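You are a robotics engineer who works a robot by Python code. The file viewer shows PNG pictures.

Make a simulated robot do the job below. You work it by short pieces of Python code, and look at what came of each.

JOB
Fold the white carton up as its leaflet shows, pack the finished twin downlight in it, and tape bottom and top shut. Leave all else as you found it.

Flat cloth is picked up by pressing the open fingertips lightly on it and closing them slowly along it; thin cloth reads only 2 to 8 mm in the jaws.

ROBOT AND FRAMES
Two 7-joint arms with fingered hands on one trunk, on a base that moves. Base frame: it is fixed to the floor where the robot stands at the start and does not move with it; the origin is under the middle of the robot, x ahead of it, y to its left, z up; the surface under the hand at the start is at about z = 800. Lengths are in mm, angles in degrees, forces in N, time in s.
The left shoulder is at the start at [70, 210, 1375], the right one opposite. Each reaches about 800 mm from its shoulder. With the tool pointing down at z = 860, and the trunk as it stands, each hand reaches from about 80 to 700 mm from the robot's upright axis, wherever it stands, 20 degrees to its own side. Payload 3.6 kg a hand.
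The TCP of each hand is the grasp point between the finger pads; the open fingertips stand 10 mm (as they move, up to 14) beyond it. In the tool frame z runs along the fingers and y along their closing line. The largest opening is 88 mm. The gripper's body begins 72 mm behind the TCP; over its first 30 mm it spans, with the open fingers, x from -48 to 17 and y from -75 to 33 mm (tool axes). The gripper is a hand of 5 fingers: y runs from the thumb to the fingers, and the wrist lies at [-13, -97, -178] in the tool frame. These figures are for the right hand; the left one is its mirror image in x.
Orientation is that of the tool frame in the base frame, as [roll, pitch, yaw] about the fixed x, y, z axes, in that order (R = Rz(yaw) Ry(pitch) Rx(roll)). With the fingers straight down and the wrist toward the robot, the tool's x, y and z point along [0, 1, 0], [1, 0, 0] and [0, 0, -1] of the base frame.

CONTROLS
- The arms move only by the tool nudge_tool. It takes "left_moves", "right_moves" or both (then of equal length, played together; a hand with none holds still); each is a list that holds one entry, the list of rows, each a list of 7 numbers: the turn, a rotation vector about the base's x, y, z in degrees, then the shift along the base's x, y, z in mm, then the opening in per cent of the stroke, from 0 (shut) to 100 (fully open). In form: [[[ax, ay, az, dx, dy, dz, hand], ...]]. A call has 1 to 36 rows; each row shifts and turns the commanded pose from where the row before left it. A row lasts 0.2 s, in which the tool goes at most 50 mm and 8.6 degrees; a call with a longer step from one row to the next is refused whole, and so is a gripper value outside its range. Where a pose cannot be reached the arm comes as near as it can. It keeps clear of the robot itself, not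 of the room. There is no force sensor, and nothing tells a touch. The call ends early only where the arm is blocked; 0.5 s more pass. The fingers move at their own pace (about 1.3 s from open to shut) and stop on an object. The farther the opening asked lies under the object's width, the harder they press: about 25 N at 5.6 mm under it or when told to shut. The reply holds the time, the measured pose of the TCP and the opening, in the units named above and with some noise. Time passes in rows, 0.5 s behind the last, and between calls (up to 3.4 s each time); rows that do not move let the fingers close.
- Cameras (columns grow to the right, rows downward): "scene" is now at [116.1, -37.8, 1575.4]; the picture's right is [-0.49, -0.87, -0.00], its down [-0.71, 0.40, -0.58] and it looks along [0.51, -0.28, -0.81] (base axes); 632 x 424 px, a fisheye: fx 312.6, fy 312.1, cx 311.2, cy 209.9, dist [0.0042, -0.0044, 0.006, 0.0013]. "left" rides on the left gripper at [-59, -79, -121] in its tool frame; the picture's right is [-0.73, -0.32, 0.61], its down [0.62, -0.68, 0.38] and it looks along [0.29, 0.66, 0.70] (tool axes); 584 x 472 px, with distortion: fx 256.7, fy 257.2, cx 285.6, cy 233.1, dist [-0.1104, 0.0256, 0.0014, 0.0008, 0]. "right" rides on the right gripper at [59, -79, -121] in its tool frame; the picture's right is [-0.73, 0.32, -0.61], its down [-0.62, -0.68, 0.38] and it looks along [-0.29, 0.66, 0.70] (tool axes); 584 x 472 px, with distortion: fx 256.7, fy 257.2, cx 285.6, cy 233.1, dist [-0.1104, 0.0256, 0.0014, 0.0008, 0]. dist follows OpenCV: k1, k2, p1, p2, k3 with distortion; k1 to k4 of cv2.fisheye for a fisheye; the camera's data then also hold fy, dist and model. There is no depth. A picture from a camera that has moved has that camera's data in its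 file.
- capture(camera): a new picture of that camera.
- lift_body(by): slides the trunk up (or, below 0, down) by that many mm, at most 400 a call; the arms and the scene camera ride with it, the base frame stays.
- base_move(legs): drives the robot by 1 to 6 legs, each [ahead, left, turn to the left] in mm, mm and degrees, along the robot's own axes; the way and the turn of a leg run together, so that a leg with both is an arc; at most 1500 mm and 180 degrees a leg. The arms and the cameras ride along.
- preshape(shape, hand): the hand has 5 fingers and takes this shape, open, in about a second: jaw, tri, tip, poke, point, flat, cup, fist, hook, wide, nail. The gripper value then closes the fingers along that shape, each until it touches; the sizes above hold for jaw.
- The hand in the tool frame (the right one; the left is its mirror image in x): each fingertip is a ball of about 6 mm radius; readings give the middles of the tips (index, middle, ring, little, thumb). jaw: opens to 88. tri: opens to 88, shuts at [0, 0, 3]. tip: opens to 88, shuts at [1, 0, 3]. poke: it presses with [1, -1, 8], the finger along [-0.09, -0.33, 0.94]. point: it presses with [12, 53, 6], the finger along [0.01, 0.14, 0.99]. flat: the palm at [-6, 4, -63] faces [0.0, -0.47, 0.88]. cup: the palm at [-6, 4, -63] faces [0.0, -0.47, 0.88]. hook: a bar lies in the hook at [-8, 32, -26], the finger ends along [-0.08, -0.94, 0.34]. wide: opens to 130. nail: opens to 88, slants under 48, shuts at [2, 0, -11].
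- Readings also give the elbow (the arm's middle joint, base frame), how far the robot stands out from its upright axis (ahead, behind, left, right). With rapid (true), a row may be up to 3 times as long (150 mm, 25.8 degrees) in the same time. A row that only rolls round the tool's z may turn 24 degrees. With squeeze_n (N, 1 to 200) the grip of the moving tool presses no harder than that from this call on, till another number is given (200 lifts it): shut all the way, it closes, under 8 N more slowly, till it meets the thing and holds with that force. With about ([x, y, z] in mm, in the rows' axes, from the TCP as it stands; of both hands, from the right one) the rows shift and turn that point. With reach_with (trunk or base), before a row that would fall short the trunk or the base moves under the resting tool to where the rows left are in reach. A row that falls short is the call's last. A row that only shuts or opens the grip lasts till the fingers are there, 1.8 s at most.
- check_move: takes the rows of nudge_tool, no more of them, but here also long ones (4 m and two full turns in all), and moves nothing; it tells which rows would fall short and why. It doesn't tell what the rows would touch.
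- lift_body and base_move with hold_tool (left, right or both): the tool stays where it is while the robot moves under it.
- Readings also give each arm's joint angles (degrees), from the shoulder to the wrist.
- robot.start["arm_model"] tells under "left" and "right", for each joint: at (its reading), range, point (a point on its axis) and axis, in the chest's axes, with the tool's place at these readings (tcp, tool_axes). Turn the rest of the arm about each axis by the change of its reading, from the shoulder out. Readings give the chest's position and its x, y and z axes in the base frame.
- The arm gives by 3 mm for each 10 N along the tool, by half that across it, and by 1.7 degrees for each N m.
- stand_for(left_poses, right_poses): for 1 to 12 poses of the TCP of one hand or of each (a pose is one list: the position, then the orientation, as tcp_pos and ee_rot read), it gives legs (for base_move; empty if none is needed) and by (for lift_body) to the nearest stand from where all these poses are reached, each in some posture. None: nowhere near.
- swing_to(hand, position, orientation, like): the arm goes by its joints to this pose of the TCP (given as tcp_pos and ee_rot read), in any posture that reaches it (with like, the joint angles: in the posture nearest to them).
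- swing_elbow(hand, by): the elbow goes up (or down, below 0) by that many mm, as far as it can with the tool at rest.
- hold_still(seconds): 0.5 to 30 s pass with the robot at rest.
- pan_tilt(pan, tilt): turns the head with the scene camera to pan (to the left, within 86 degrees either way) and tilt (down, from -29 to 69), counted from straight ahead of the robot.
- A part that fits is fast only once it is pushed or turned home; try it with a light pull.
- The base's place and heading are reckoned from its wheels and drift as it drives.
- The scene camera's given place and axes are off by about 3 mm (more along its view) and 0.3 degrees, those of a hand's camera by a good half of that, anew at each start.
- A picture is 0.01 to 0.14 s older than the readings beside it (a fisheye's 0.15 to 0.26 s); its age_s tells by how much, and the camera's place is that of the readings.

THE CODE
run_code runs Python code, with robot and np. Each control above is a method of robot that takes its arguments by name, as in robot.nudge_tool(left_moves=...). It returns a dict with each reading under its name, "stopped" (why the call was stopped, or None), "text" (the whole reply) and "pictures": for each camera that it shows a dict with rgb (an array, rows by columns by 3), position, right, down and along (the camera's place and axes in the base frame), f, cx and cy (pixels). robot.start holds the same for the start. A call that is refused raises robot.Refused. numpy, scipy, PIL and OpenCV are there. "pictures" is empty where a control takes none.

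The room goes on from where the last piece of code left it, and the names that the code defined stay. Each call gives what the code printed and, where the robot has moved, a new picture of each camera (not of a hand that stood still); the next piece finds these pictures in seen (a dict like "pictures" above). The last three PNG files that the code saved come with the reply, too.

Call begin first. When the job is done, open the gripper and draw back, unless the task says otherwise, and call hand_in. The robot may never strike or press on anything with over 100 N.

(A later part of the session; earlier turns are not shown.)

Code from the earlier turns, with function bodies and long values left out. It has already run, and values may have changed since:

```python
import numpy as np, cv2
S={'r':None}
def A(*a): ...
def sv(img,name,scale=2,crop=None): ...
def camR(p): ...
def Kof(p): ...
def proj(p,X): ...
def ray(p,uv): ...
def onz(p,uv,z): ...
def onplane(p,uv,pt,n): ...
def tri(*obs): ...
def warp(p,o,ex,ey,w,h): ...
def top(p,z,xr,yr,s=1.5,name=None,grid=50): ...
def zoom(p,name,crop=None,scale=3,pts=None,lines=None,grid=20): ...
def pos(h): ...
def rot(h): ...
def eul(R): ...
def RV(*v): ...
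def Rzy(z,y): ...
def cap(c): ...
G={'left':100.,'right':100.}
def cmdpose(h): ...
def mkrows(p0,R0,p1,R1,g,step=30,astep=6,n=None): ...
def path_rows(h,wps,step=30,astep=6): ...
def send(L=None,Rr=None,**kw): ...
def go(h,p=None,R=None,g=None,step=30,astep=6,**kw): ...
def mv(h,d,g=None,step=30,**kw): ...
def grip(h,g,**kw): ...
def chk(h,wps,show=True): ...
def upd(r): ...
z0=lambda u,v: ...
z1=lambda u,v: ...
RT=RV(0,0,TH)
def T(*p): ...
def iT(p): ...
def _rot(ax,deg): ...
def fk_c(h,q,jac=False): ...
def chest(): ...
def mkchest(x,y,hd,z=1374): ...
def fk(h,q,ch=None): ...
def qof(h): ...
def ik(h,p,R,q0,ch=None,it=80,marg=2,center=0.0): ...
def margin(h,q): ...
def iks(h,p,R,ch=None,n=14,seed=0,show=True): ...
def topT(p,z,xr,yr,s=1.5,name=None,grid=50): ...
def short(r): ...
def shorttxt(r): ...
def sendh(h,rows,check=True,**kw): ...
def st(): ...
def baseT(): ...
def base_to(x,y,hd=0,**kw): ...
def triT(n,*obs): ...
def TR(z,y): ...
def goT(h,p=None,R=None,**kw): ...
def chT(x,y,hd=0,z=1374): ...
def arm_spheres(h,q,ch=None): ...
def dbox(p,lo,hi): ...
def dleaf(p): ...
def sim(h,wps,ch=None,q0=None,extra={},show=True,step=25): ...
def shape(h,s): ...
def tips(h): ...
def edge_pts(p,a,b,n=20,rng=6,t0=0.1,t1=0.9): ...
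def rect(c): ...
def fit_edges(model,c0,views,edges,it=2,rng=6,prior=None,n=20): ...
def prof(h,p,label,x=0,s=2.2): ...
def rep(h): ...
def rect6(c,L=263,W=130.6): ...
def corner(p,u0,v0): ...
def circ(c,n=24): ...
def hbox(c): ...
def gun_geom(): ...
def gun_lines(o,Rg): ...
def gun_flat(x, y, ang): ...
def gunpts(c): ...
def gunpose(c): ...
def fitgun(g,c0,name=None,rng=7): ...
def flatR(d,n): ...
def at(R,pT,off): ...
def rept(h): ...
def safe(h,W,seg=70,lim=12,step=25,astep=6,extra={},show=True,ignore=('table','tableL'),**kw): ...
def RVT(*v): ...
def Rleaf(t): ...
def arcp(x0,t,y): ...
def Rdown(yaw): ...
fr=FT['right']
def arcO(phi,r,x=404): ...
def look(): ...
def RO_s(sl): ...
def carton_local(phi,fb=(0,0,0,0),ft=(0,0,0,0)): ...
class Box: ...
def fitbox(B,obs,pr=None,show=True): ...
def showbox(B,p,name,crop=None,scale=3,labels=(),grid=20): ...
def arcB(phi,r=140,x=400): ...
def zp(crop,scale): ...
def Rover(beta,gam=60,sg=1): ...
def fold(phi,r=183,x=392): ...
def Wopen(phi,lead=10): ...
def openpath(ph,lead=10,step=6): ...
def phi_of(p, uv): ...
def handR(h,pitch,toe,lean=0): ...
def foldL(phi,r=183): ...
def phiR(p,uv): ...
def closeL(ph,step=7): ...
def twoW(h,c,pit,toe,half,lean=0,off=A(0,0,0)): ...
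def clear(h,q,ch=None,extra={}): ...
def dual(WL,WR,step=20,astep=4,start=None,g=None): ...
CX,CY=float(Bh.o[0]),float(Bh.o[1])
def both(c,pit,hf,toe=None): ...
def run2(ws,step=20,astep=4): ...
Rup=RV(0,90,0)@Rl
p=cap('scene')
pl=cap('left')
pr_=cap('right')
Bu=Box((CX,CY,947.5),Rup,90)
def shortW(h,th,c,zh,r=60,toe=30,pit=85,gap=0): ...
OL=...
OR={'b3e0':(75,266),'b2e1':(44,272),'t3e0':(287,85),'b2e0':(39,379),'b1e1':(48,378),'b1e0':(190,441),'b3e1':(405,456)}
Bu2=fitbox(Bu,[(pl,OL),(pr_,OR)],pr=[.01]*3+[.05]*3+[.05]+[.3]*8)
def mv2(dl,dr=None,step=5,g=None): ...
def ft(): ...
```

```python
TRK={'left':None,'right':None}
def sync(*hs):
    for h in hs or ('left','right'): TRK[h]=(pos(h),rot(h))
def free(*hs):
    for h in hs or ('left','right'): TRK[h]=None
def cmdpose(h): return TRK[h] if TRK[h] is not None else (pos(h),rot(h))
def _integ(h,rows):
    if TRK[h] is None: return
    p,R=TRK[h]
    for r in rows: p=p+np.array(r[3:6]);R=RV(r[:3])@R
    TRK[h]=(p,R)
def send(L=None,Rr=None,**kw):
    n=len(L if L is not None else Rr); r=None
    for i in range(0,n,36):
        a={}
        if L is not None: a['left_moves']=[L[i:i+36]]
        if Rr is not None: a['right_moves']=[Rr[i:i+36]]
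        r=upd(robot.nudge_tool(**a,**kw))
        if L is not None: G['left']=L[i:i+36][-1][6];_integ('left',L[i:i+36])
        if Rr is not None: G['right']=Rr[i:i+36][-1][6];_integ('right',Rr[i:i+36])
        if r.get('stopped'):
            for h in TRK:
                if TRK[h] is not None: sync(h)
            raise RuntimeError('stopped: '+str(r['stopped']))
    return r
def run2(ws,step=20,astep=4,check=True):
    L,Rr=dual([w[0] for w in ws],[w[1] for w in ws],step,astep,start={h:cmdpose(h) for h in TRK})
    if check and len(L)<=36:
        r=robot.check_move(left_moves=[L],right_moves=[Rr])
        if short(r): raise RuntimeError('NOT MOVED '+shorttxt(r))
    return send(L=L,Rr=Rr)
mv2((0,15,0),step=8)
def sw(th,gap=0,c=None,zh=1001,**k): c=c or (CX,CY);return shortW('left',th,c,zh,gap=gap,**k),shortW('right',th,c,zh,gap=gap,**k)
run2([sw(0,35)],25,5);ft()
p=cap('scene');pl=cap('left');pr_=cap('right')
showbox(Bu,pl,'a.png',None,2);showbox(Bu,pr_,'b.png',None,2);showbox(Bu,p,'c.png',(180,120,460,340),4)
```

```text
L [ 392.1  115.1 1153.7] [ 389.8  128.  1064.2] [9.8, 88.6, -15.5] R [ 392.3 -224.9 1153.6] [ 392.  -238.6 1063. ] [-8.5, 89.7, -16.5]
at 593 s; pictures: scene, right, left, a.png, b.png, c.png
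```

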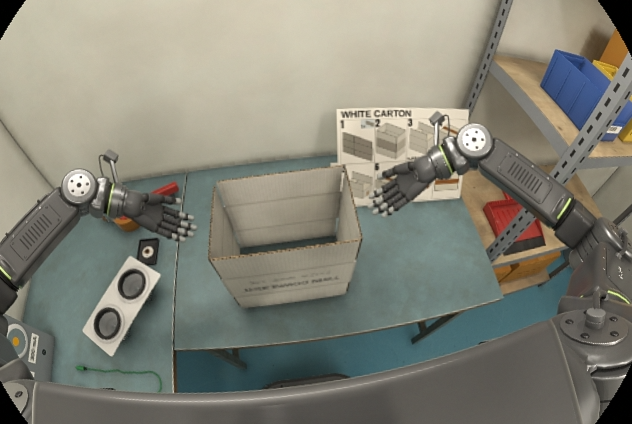

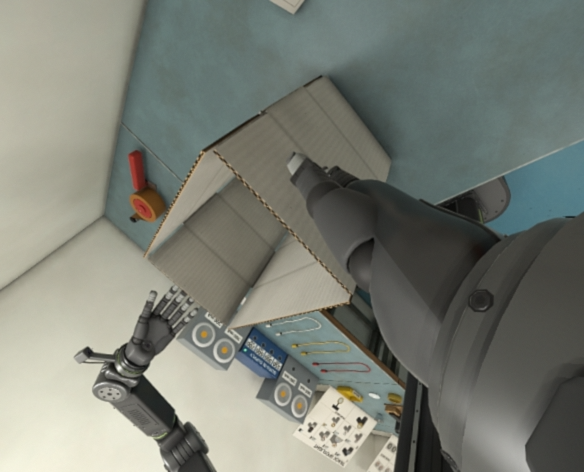

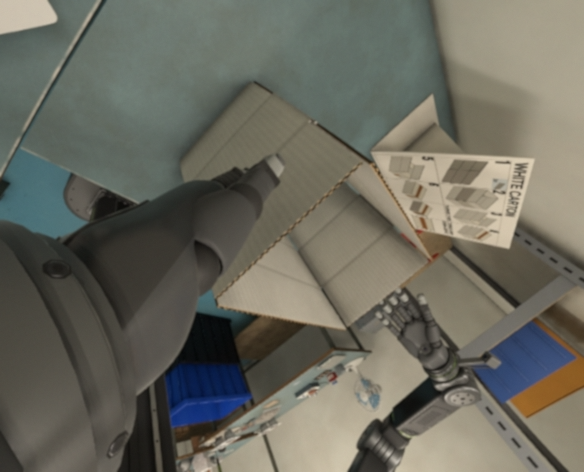

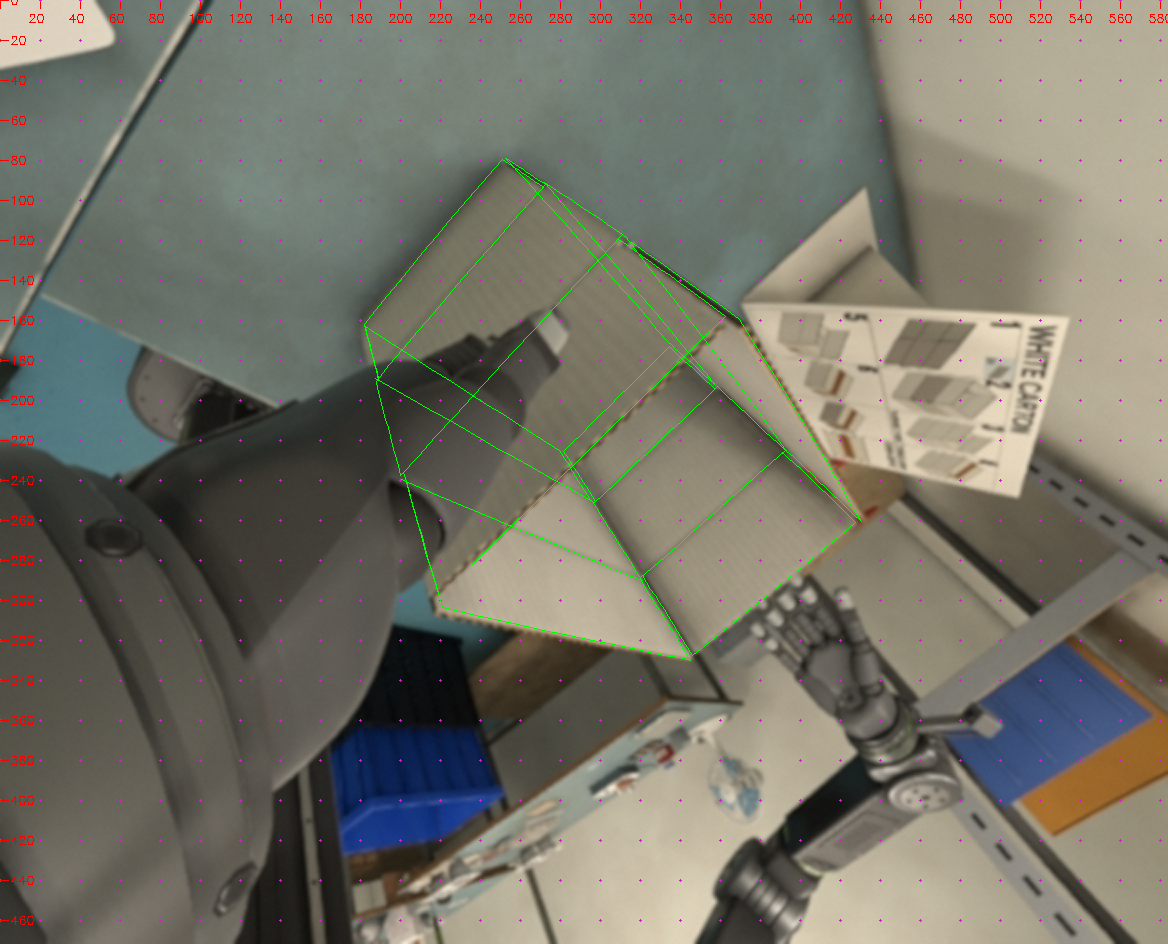

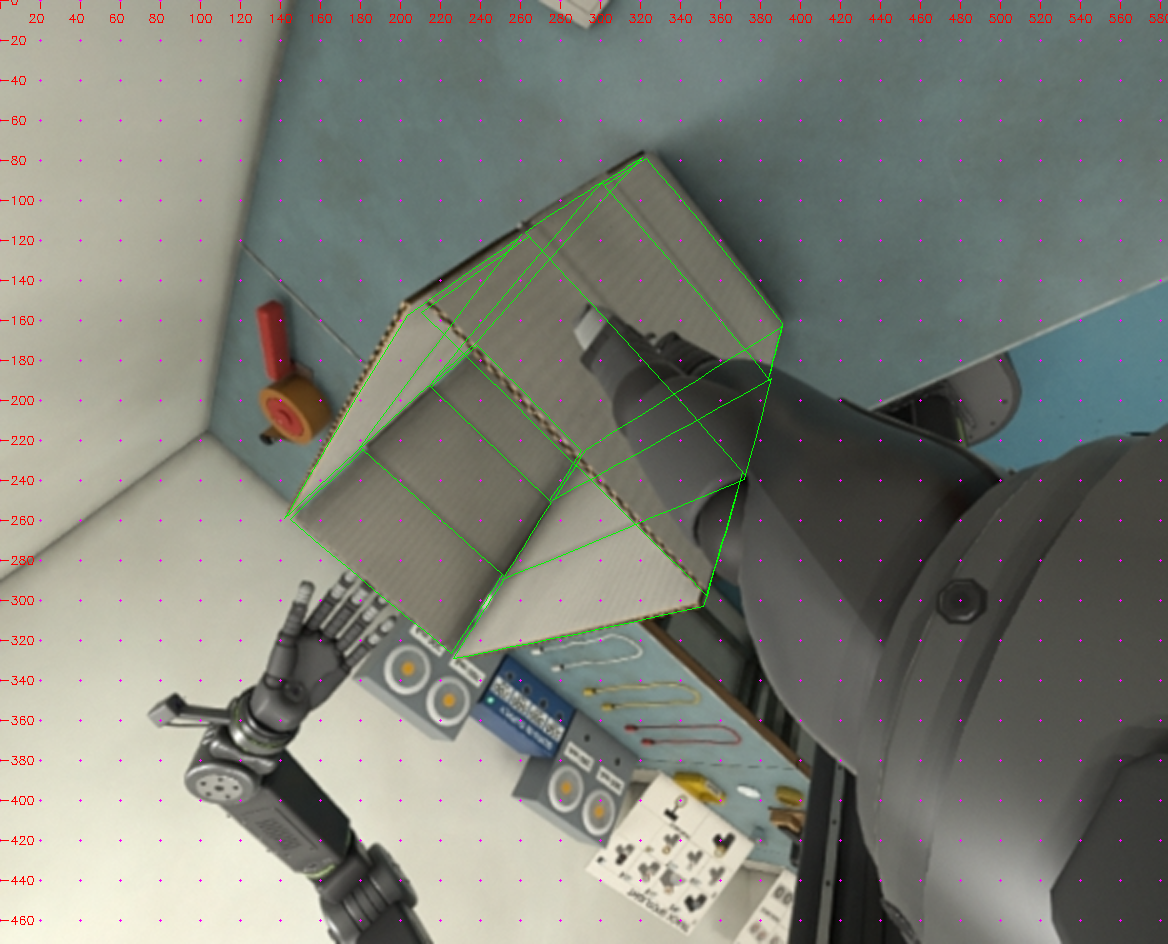

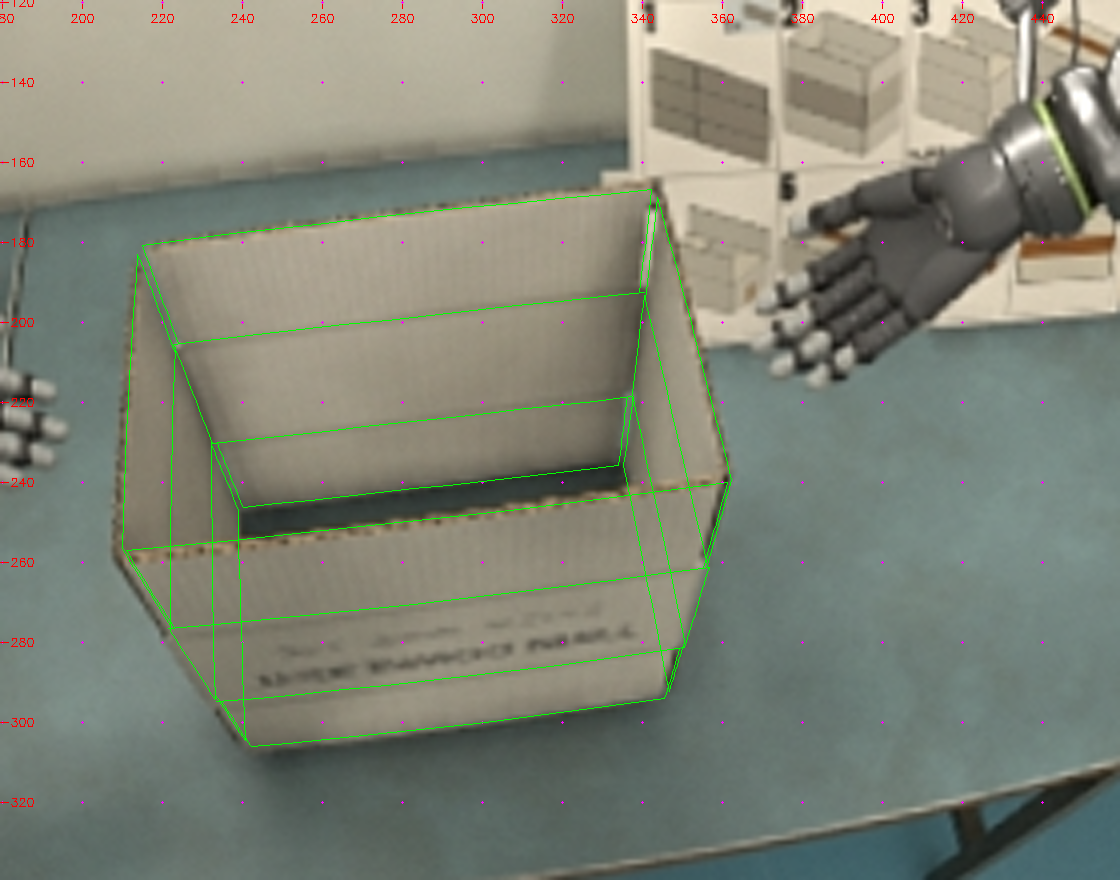

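```python
CX,CY=392.,-56.
sync()
run2([sw(0,8)],10); run2([sw(t) for t in(0,10,20,30,40,50)],5);ft()
```

```text
L [ 391.    32.8 1134.6] [ 388.9   46.3 1045.2] [9.8, 88.6, -15.5] R [ 390.  -144.8 1137.8] [ 389.4 -159.7 1047.4] [-8.5, 89.7, -16.5]
at 598 s; pictures: scene, right, left
```

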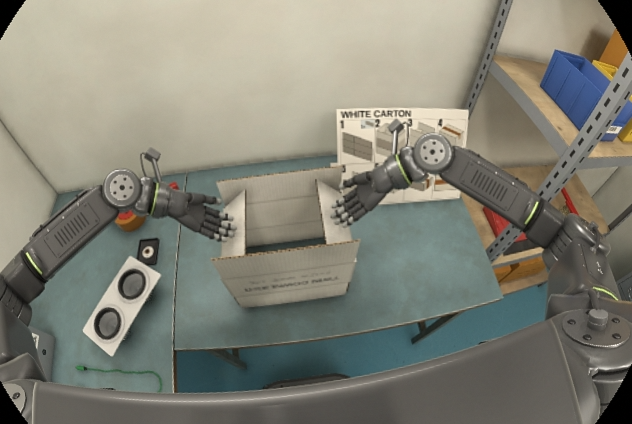

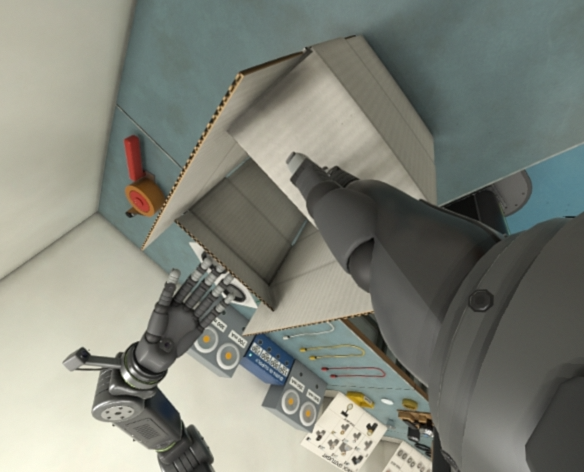

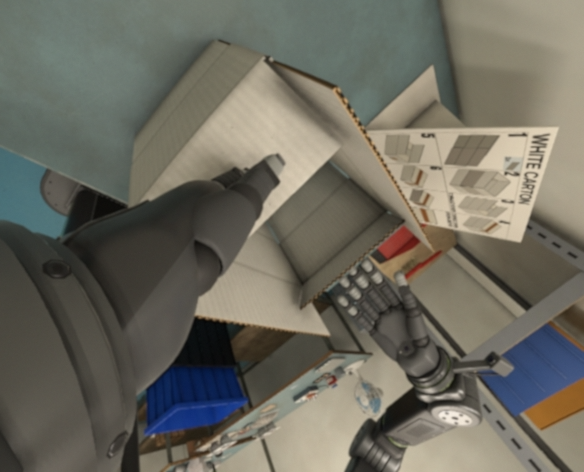

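```python
run2([sw(t) for t in(60,70,80,90,100,110,120)],5);ft()
pl0=cap('left');pr0=cap('right');zoom(pl0,'a.png',None,1.5)
run2([sw(t) for t in(105,90,75,60)],8);ft()
p=cap('scene');pl=cap('left');pr_=cap('right')
B1=Box((CX,CY,947.5),Rup,90,fb=(0,90,0,90))
showbox(B1,pl,'b.png',None,2);showbox(B1,p,'c.png',(180,120,460,340),4)
```

```text
L [ 389.9   13.9 1070.2] [389.3  29.3 979.1] [9.0, 89.9, -19.3] R [ 391.  -126.8 1069.8] [ 389.8 -138.8  980.9] [-8.7, 88.0, -14.9]
L [ 390.9   23.2 1128.3] [ 390.9   35.8 1038.9] [7.8, 88.5, -16.0] R [ 390.  -135.8 1129.3] [ 387.6 -148.3 1040. ] [-9.9, 88.3, -15.3]
at 605 s; pictures: scene, right, left, a.png, b.png, c.png
```

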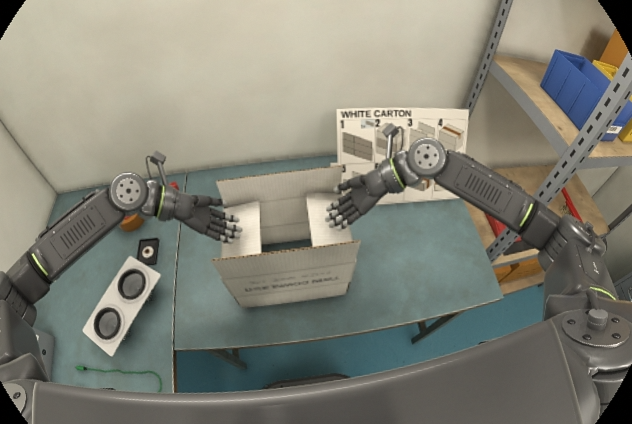

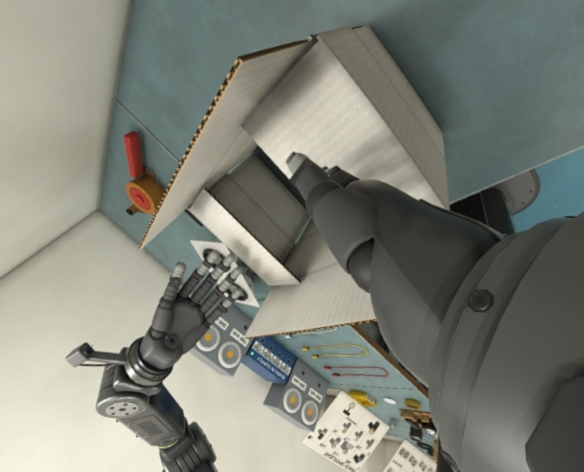

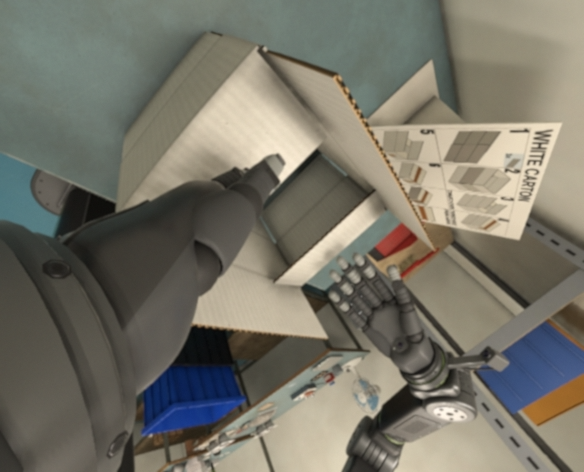

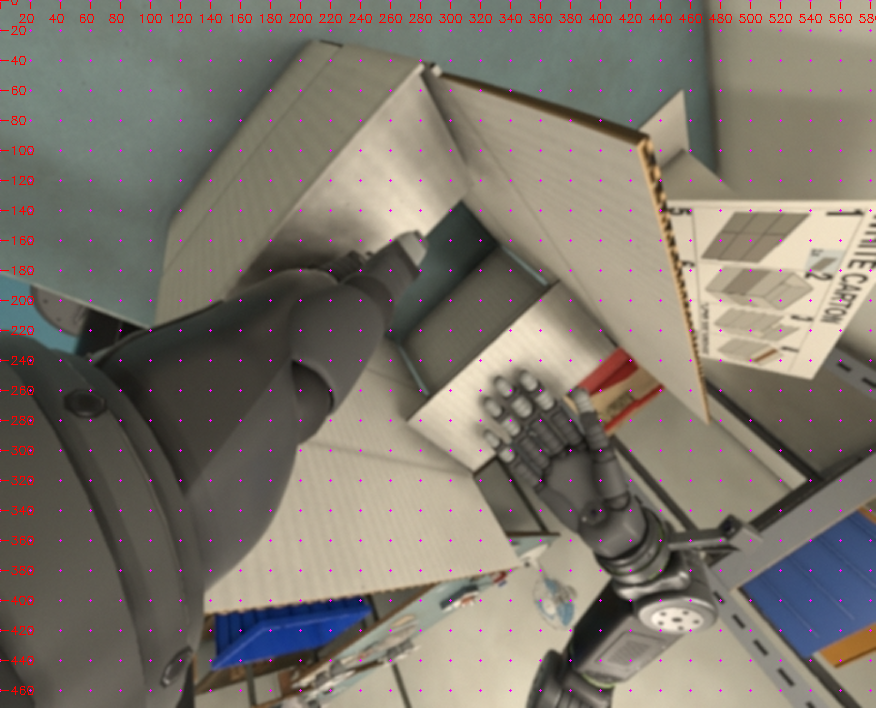

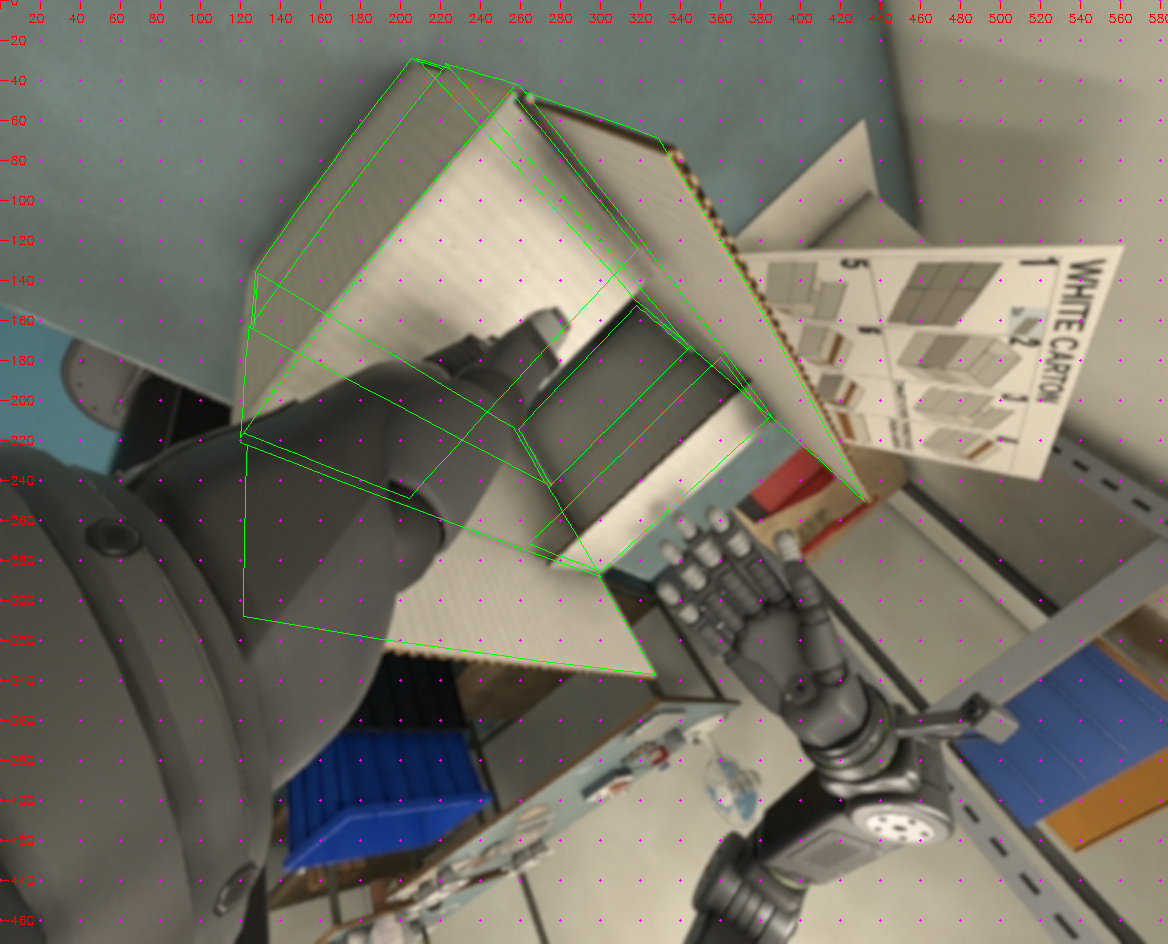

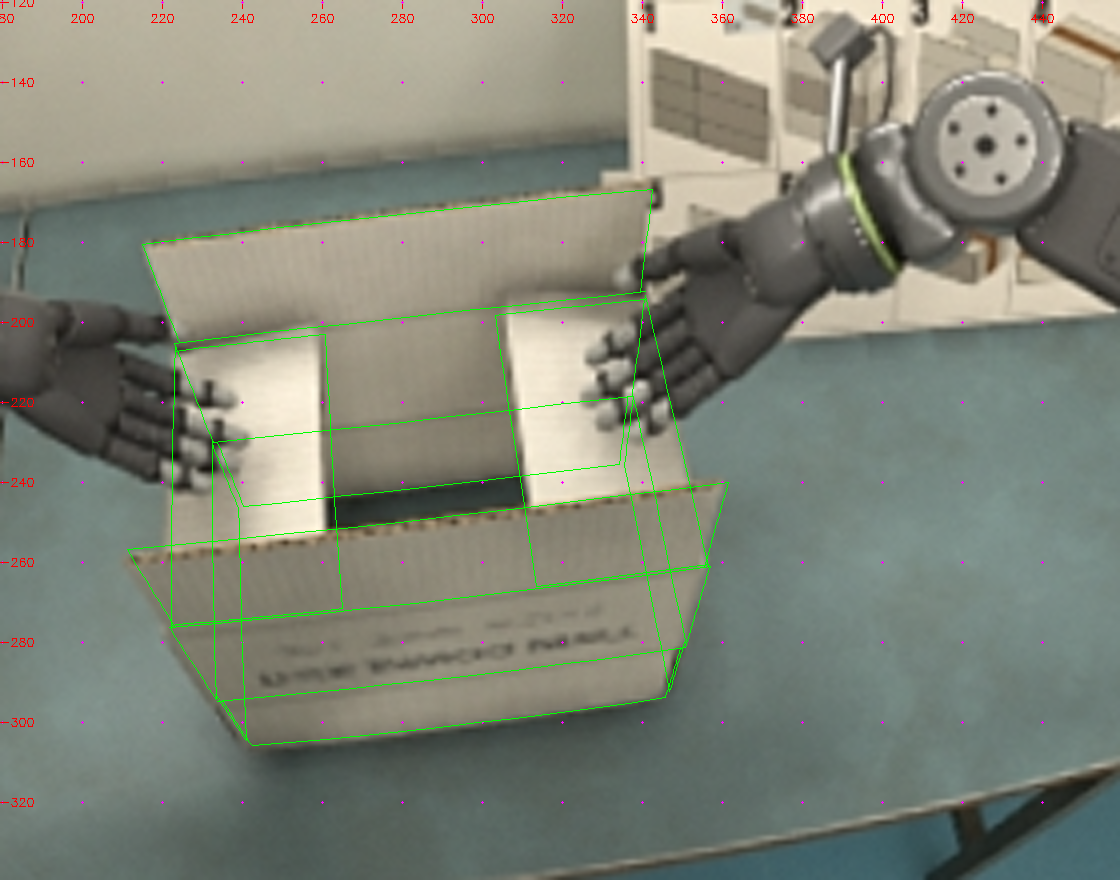

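```python
PR=[.02]*3+[.3]*3+[.1]+[.01]*4+[1]*4
Bp=fitbox(Box((CX,CY,947.5),Rup,90,fb=(0,115,0,115)),[(pl0,{'b1e1':(315,127),'b3e0':(372,188),'b3e1':(271,280),'b2e0':(430,92),'b2e1':(473,283),'b0e0':(347,378),'t1e1':(208,27),'b1h1':(281,44)})],PR)
Br=fitbox(B1,[(pl,{'b1e1':(321,144),'b3e0':(375,190),'b3e1':(274,284),'b2e0':(337,75),'b2e1':(434,251),'b0e0':(328,338),'t1e1':(208,33),'b1h1':(258,47)}),(pr_,{'b3e0':(241,123),'b1e1':(189,211),'b1e0':(300,281),'b2e1':(238,59),'b2e0':(140,249),'b0e1':(246,336),'t3e0':(365,27)})],PR)
showbox(Br,pr_,'a.png',None,2)
```

```text
o [388.7 -53.1 950.8] X [-0.01  1.    0.  ] Z [ 0.  0. -1.] phi 92.8 fb [  1. 116.  -2. 117.] ft [0. 0. 0. 0.] | rms 1.2
o [390.2 -59.3 947. ] X [-0.    1.   -0.01] Z [ 0.01 -0.01 -1.  ] phi 91.3 fb [ 1. 70. -2. 76.] ft [ 0. -0.  0.  1.] | rms 4.54
at 605 s; pictures: a.png
```

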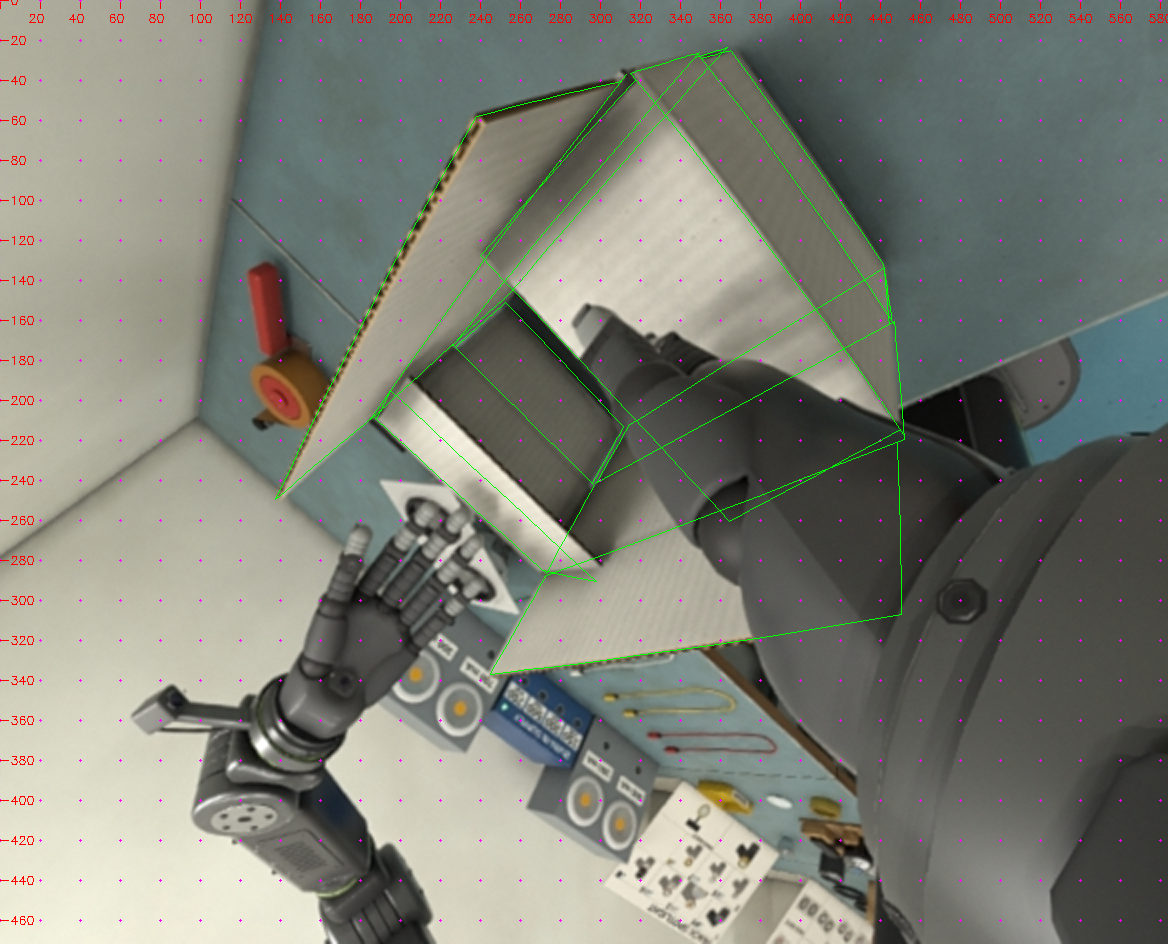

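```python
run2([sw(t,toe=20) for t in(70,90,105,120,127,133)],6);ft()
pl0=cap('left');pr0=cap('right');zoom(pl0,'a.png',None,1.5)
run2([sw(t,toe=20) for t in(120,105,90,70)],8);ft()
p=cap('scene');pl=cap('left');pr_=cap('right')
B1=Box((391,-56,947.5),Rup,91.5,fb=(0,90,0,90))
showbox(B1,pl,'b.png',None,2);showbox(B1,pr_,'c.png',None,2)
```

```text
L [ 390.9    6.6 1053.5] [390.6  32.2 966.7] [8.1, 89.0, -13.9] R [ 389.6 -117.1 1053.1] [ 387.5 -142.7  966.9] [-9.2, 88.5, -13.4]
L [ 390.8    3.7 1114.3] [ 389.4   33.5 1027.3] [9.4, 89.7, -17.7] R [ 390.9 -115.1 1115.9] [ 389.  -143.8 1030.5] [-8.9, 88.2, -16.1]
at 612 s; pictures: scene, right, left, a.png, b.png, c.png
```

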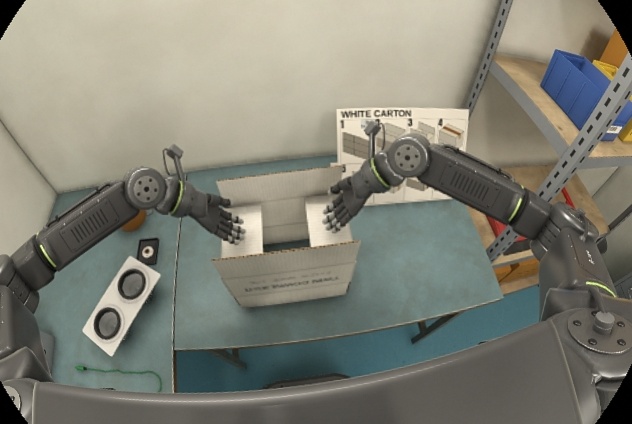

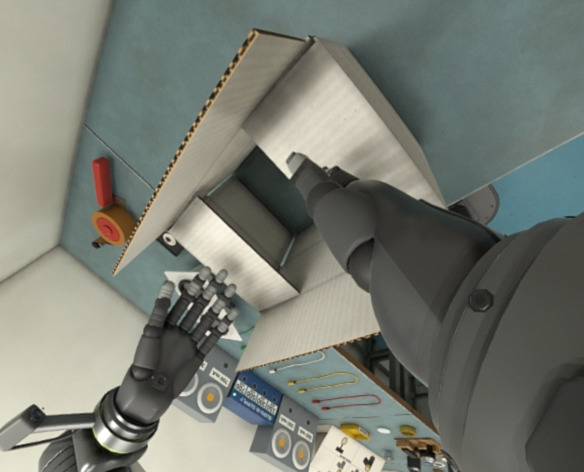

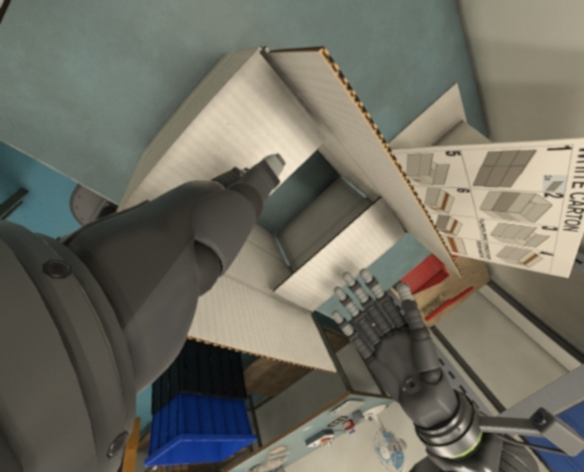

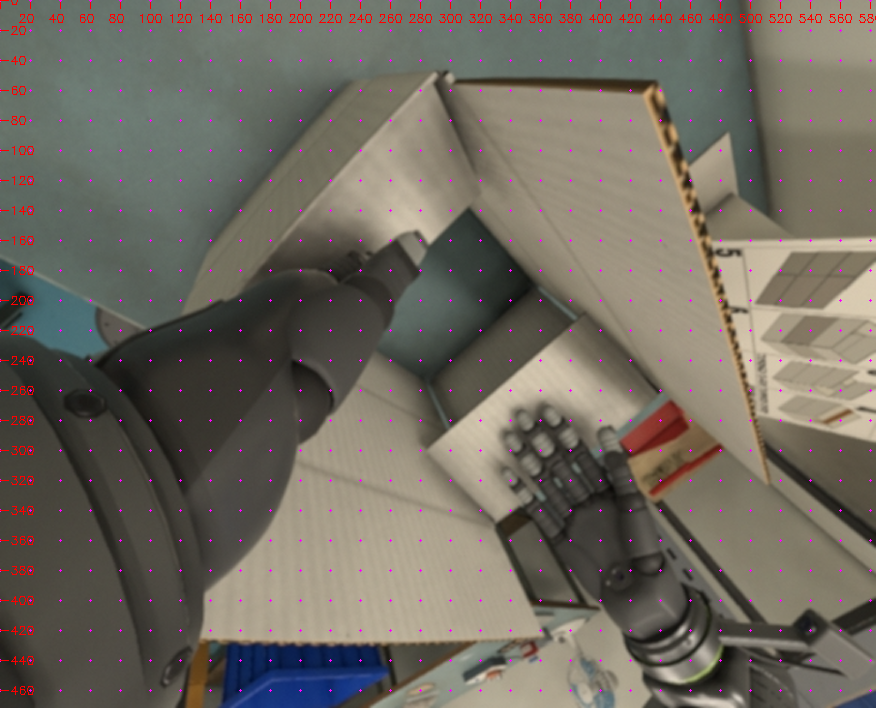

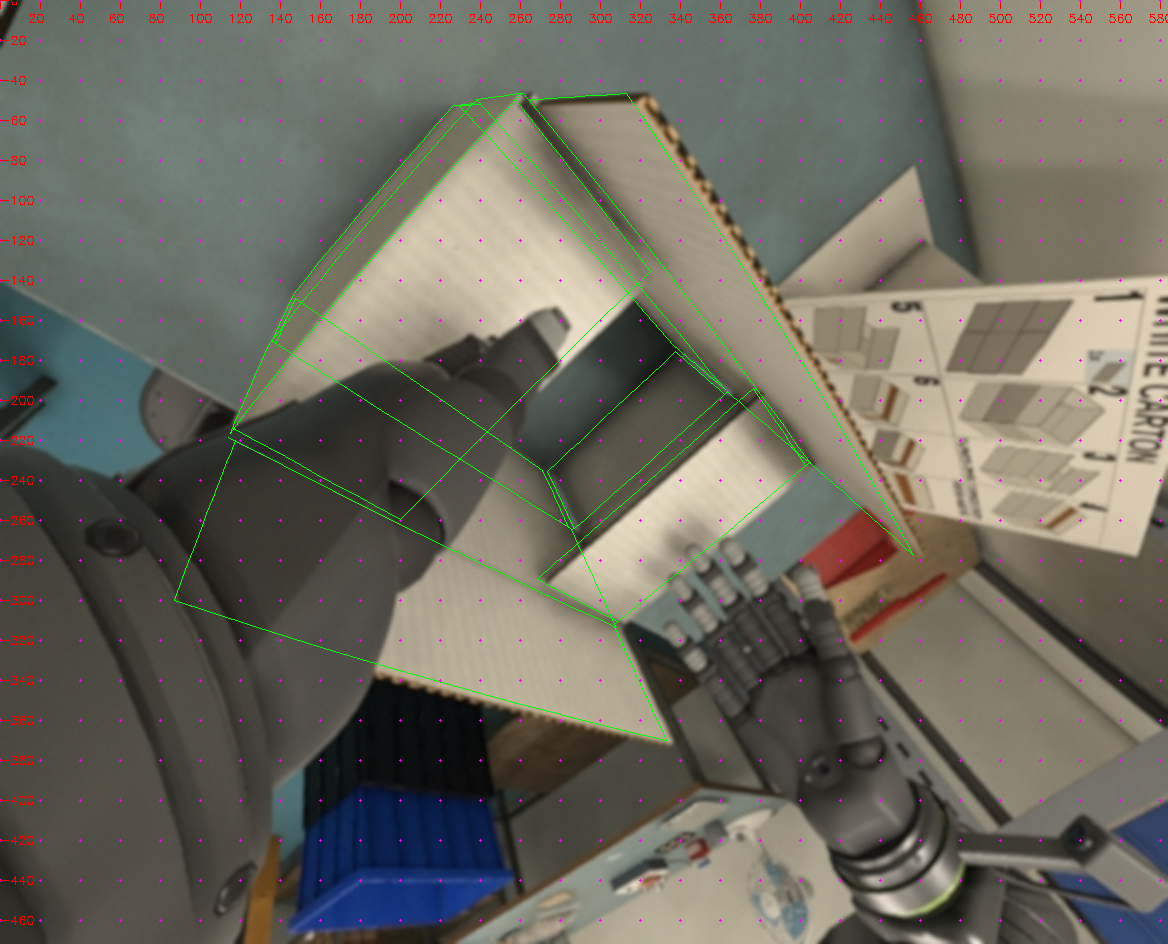

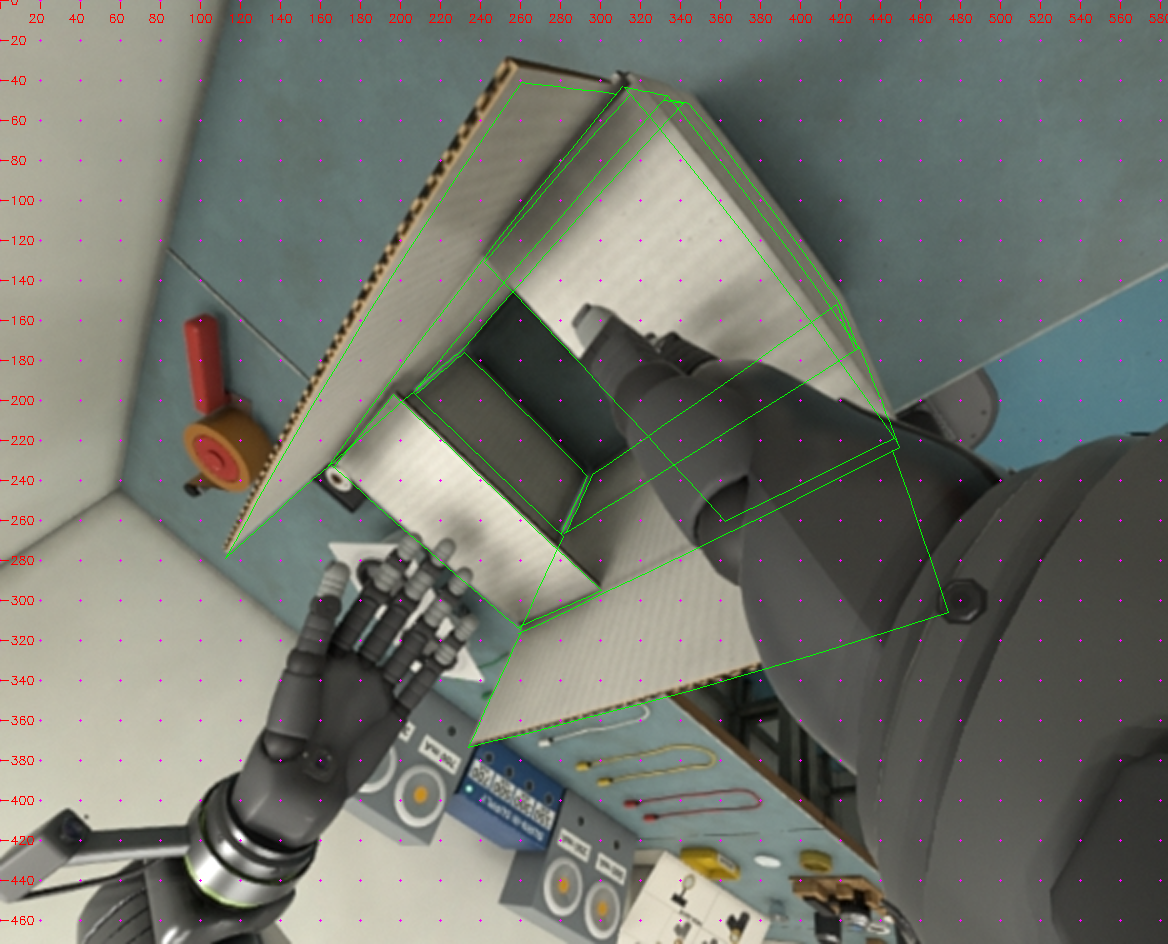

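```python
run2([sw(20,25,toe=20)],20);mv2((0,50,40),step=25);free()
import time
def gunT(p,hd,beta):
    """gun pose in T: roller centre p, pull heading hd, handle elevation beta -> (origin, R[a,b,c])"""
    P=A(np.cos(np.radians(hd)),np.sin(np.radians(hd)),0);Z=A(0,0,1);b=np.radians(beta)
    a=np.cos(b)*P+np.sin(b)*Z;bb=-np.sin(b)*P+np.cos(b)*Z
    return np.array(p,float),np.stack([a,bb,np.cross(a,bb)],1)
def gripG(psi,c0=-12):
    y=A(np.cos(np.radians(psi)),np.sin(np.radians(psi)),0);z=A(0,0,1)
    return A(106.7,59.6,c0),np.stack([np.cross(y,z),y,z],1)
def handFromGun(g,gr): return (g[0]+g[1]@gr[0],RT@g[1]@gr[1])
def stroke(C,hd,Zt):
    P=A(np.cos(np.radians(hd)),np.sin(np.radians(hd)),0)
    return [gunT(A(C[0],C[1],Zt+dz)+P*s,hd,b) for s,dz,b in((-154,-60,95),(-150,10,92),(0,12,70),(142,12,35),(154,-60,20),(154,-60,60))]
def evalpath(h,W,ch,n=5):
    best=None
    for q in iks(h,T(*W[0][0]),W[0][1],ch,n=n,show=False)[:2]:
        m=margin(h,q);e=0;qs=[q];s6=abs(q[5])
        for w in W[1:]:
            q,er=ik(h,T(*w[0]),w[1],q,ch,it=40,center=8);e=max(e,er);m=min(m,margin(h,q));qs.append(q);s6=min(s6,abs(q[5]))
            if e>3: break
        if e<=3 and (best is None or m>best[0]): best=(m,qs)
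    return best
t0=time.time();RES=[]
for hd in(0,30,60):
  for psi in(40,90,130,270):
    gr=gripG(psi);W=[handFromGun(g,gr) for g in stroke((370,-40),hd,1006)]
    for bx,by,cz in((-120,-40,1380),(-120,-140,1380)):
        b=evalpath('left',W,chT(bx,by,0,cz),n=4)
        print(hd,psi,bx,by,cz,None if b is None else (round(b[0]),np.round(b[1][0]).astype(int).tolist(),np.round(b[1][4]).astype(int).tolist()))
print(time.time()-t0)
```

```text
0 40 -120 -40 1380 None
0 40 -120 -140 1380 None
0 90 -120 -40 1380 None
0 90 -120 -140 1380 None
0 130 -120 -40 1380 None
0 130 -120 -140 1380 None
0 270 -120 -40 1380 None
0 270 -120 -140 1380 None
30 40 -120 -40 1380 None
30 40 -120 -140 1380 None
30 90 -120 -40 1380 None
30 90 -120 -140 1380 None
30 130 -120 -40 1380 None
30 130 -120 -140 1380 None
30 270 -120 -40 1380 (12, [-15, 15, -63, 104, 72, 43, 8], [55, 31, -73, 56, 111, -25, 101])
30 270 -120 -140 1380 (13, [-18, 33, -59, 114, 72, 43, 17], [49, 34, -55, 47, 114, -40, 84])
60 40 -120 -40 1380 (19, [0, 1, -53, 79, -8, 37, -43], [18, 20, -32, 53, 33, 60, 33])
60 40 -120 -140 1380 (11, [-9, 12, -41, 92, -20, 40, -26], [20, 24, -23, 41, 22, 65, 49])
60 90 -120 -40 1380 None
60 90 -120 -140 1380 None
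60 130 -120 -40 1380 (2, [30, 12, -85, 107, -11, -44, -81], [38, 30, -55, 35, 0, 79, -15])
60 130 -120 -140 1380 None
60 270 -120 -40 1380 None
60 270 -120 -140 1380 None
7.63856315612793
at 614 s; pictures: scene, right, left
```

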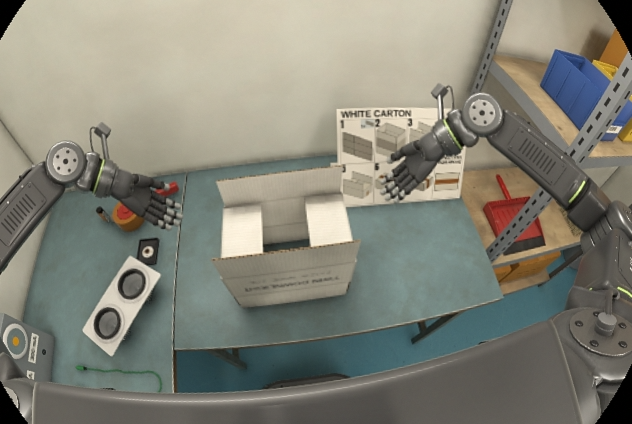

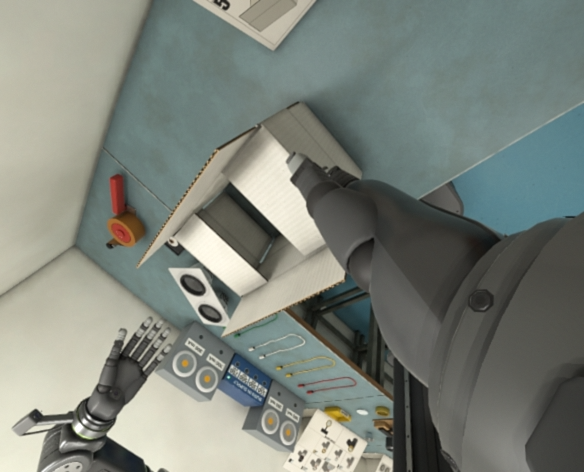

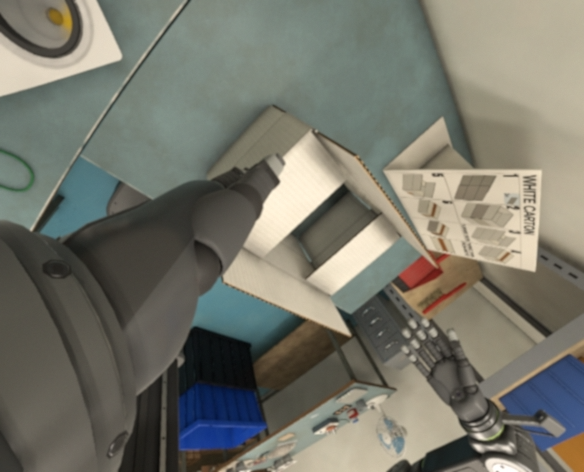

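```python
def bodyclear(h,q,ch):
    c,C=ch;pts=fk(h,q,ch)[2];m=999
    for t in np.linspace(0,1,4):
        v=C.T@(pts[3]*(1-t)+pts[5]*t-c)
        m=min(m,dbox(v,(-130,-130,-700),(130,130,100))-50)
    return m
t0=time.time();RES=[]
for h,hds,psis in(('left',(30,45,60,75,90),(35,220,250)),('right',(90,120,150,180),(35,220,250))):
  for hd in hds:
    for psi in psis:
      gr=gripG(psi);W=[handFromGun(g,gr) for g in stroke((400,-60),hd,1006)]
      for bx,by,cz in((-120,-60,1380),(-120,-160 if h=='left' else 0,1300)):
        ch=chT(bx,by,0,cz);b=evalpath(h,W,ch,n=4)
        if b: print(h,hd,psi,bx,by,cz,round(b[0]),round(min(bodyclear(h,q,ch) for q in b[1])),[np.round(b[1][i]).astype(int).tolist() for i in(0,2,4,5)])
print(time.time()-t0)
```

```text
left 45 35 -120 -160 1300 11 43 [[-8, 21, -36, 110, -34, 41, 7], [7, 30, -21, 103, -10, 40, 34], [38, 23, -26, 32, 8, 60, 72], [32, 27, -28, 48, -1, 70, 44]]
left 45 220 -120 -60 1380 4 -143 [[-31, -19, -43, 104, -64, -30, 162], [0, -9, -20, 123, 4, -72, 142], [45, 20, -24, 41, 90, -66, 132], [20, 17, -16, 90, 43, -55, 142]]
left 45 250 -120 -160 1300 7 -99 [[-32, -3, -43, 125, -75, -31, 153], [1, 2, -12, 137, 3, -71, 124], [39, 35, -20, 66, 79, -61, 129], [16, 27, -8, 102, 36, -51, 128]]
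left 60 35 -120 -60 1380 17 -12 [[5, -1, -54, 73, 0, 41, -42], [10, 19, -44, 92, 22, 39, -20], [24, 18, -36, 44, 38, 60, 36], [21, 22, -38, 56, 18, 64, 11]]
left 60 35 -120 -160 1300 26 6 [[-7, 10, -38, 105, -29, 29, -10], [0, 24, -19, 110, -5, 28, 16], [16, 26, -13, 64, 20, 43, 51], [14, 30, -16, 72, 4, 53, 30]]
left 75 35 -120 -60 1380 13 -20 [[15, -10, -63, 56, 33, 49, -71], [13, 18, -53, 93, 50, 45, -55], [10, 20, -31, 66, 53, 60, 12], [9, 23, -34, 73, 30, 57, -12]]
left 75 35 -120 -160 1300 23 -32 [[-3, 0, -40, 96, -5, 24, -44], [-2, 18, -22, 114, 21, 21, -24], [1, 28, -11, 83, 47, 42, 19], [1, 33, -16, 89, 26, 45, 1]]
left 90 35 -120 -160 1300 4 70 [[27, 6, -74, 82, -102, -53, 74], [17, 33, -55, 114, -99, -53, 95], [-5, 38, -26, 96, -101, -64, 168], [2, 47, -39, 101, -112, -62, 138]]
right 90 35 -120 0 1300 9 6 [[-5, 30, -26, 101, -101, -62, 162], [7, 16, -43, 109, -108, -57, 117], [28, -5, -75, 67, -107, -58, 83], [19, -5, -62, 72, -116, -72, 116]]
right 120 35 -120 -60 1380 22 -11 [[22, 21, -40, 54, 49, 56, 32], [7, 16, -40, 91, 40, 43, -11], [10, 0, -63, 68, 17, 47, -50], [7, 0, -57, 70, 33, 59, -26]]
right 120 35 -120 0 1300 32 17 [[21, 38, -42, 75, 66, 48, 24], [9, 30, -38, 110, 62, 36, -23], [10, 15, -64, 97, 32, 33, -60], [6, 15, -57, 99, 47, 47, -38]]
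right 120 250 -120 -60 1380 4 52 [[38, 38, -48, 55, -34, 57, -28], [88, 44, -121, 114, -37, -14, -7], [56, -5, -110, 97, 0, -77, -87], [48, 22, -93, 111, -3, -42, -74]]
right 120 250 -120 0 1300 2 52 [[44, 50, -52, 63, -28, 59, -21], [72, 62, -87, 121, -104, 16, 57], [92, -8, -125, 119, -160, 79, 122], [27, 27, -59, 128, -159, 54, 67]]
15.380594253540039
at 614 s; pictures: none, as the robot has not moved
```

```python
def SL(C,hd,s,l,z):
    a=np.radians(hd);return A(C[0]+s*np.cos(a)-l*np.sin(a),C[1]+s*np.sin(a)+l*np.cos(a),z)
def palmR(hf,sl,roll=0):
    a=np.radians(hf);t=np.radians(sl);d=A(np.cos(a)*np.cos(t),np.sin(a)*np.cos(t),-np.sin(t))
    return flatR(d,RV(d*roll)@A(0,0,-1))
t0=time.time();RES=[];C=(400,0)
for hd in(40,50,60):
  gr=gripG(35);W=[handFromGun(g,gr) for g in stroke(C,hd,1006)]
  for dx in(-560,-490):
    for dy in(-100,-170,-240):
      for cz in(1260,1340):
        ch=chT(C[0]+dx,C[1]+dy,0,cz);q=A(-7,15,-38,105,-29,35,-5);qs=[];e=0
        for w in W:
            q,er=ik(h:='left',T(*w[0]),w[1],q,ch,it=50,center=8);qs.append(q);e=max(e,er)
        R=palmR(hd+45,12);qr,er=ik('right',T(*at(R,SL(C,hd,70,25,1014),fr)),R,[20,40,-40,80,-30,-30,30],ch,center=10)
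        if e<2: print(hd,dx,dy,cz,'m',round(min(margin('left',q) for q in qs)),'body',round(min(bodyclear('left',q,ch) for q in qs)),'q4min',round(min(q[3] for q in qs)),'| R',round(er,1),round(margin('right',qr)),np.round(qr).astype(int))
print(time.time()-t0)
```

```text
40 -490 -100 1260 m 10 body 57 q4min 52 | R 0.0 33 [ 59  19 -70  81  91 -48 -40]
40 -490 -170 1260 m 6 body 101 q4min 37 | R 0.0 31 [ 61   8 -72  72  88 -46 -37]
50 -560 -100 1260 m 19 body 67 q4min 40 | R 0.0 16 [ 67   2 -65  40 108 -65 -75]
50 -490 -100 1260 m 12 body 19 q4min 69 | R 0.0 25 [ 61  15 -70  72 102 -56 -56]
50 -490 -100 1340 m 12 body 12 q4min 44 | R 0.0 26 [ 53  11 -68  61 101 -55 -69]
50 -490 -170 1260 m 8 body 68 q4min 58 | R 0.0 27 [ 63   4 -71  62  99 -54 -55]
50 -490 -170 1340 m 2 body 62 q4min 19 | R 0.0 21 [ 55  -2 -68  48  99 -53 -69]
50 -490 -240 1260 m 7 body 116 q4min 39 | R 0.0 12 [ 65 -11 -71  44  99 -53 -59]
60 -560 -100 1260 m 26 body 24 q4min 62 | R 7.7 2 [ 74 -14 -60   4 109 -79 -98]
60 -560 -100 1340 m 15 body 12 q4min 31 | R 34.9 10 [ 64  -7 -69  19 116 -71 -97]
60 -560 -170 1260 m 21 body 72 q4min 51 | R 33.8 11 [ 70 -12 -67  25 111 -69 -85]
60 -560 -240 1260 m 12 body 112 q4min 26 | R 80.8 8 [ 69 -15 -66  19 108 -66 -83]
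60 -490 -100 1260 m 16 body -1 q4min 82 | R 0.0 17 [ 65  10 -72  61 111 -64 -70]
60 -490 -100 1340 m 21 body -3 q4min 61 | R 0.0 17 [ 57   4 -69  48 108 -64 -83]
60 -490 -170 1260 m 10 body 28 q4min 73 | R 0.0 18 [ 66  -3 -71  48 109 -63 -71]
60 -490 -170 1340 m 14 body 23 q4min 50 | R 0.0 11 [ 60 -12 -65  27 105 -65 -88]
60 -490 -240 1260 m 8 body 82 q4min 59 | R 2.7 2 [ 74 -21 -90  20 134 -61 -83]
60 -490 -240 1340 m 3 body 76 q4min 24 | R 64.6 7 [ 60 -16 -65  19 104 -61 -88]
9.913707971572876
at 614 s; pictures: none, as the robot has not moved
```

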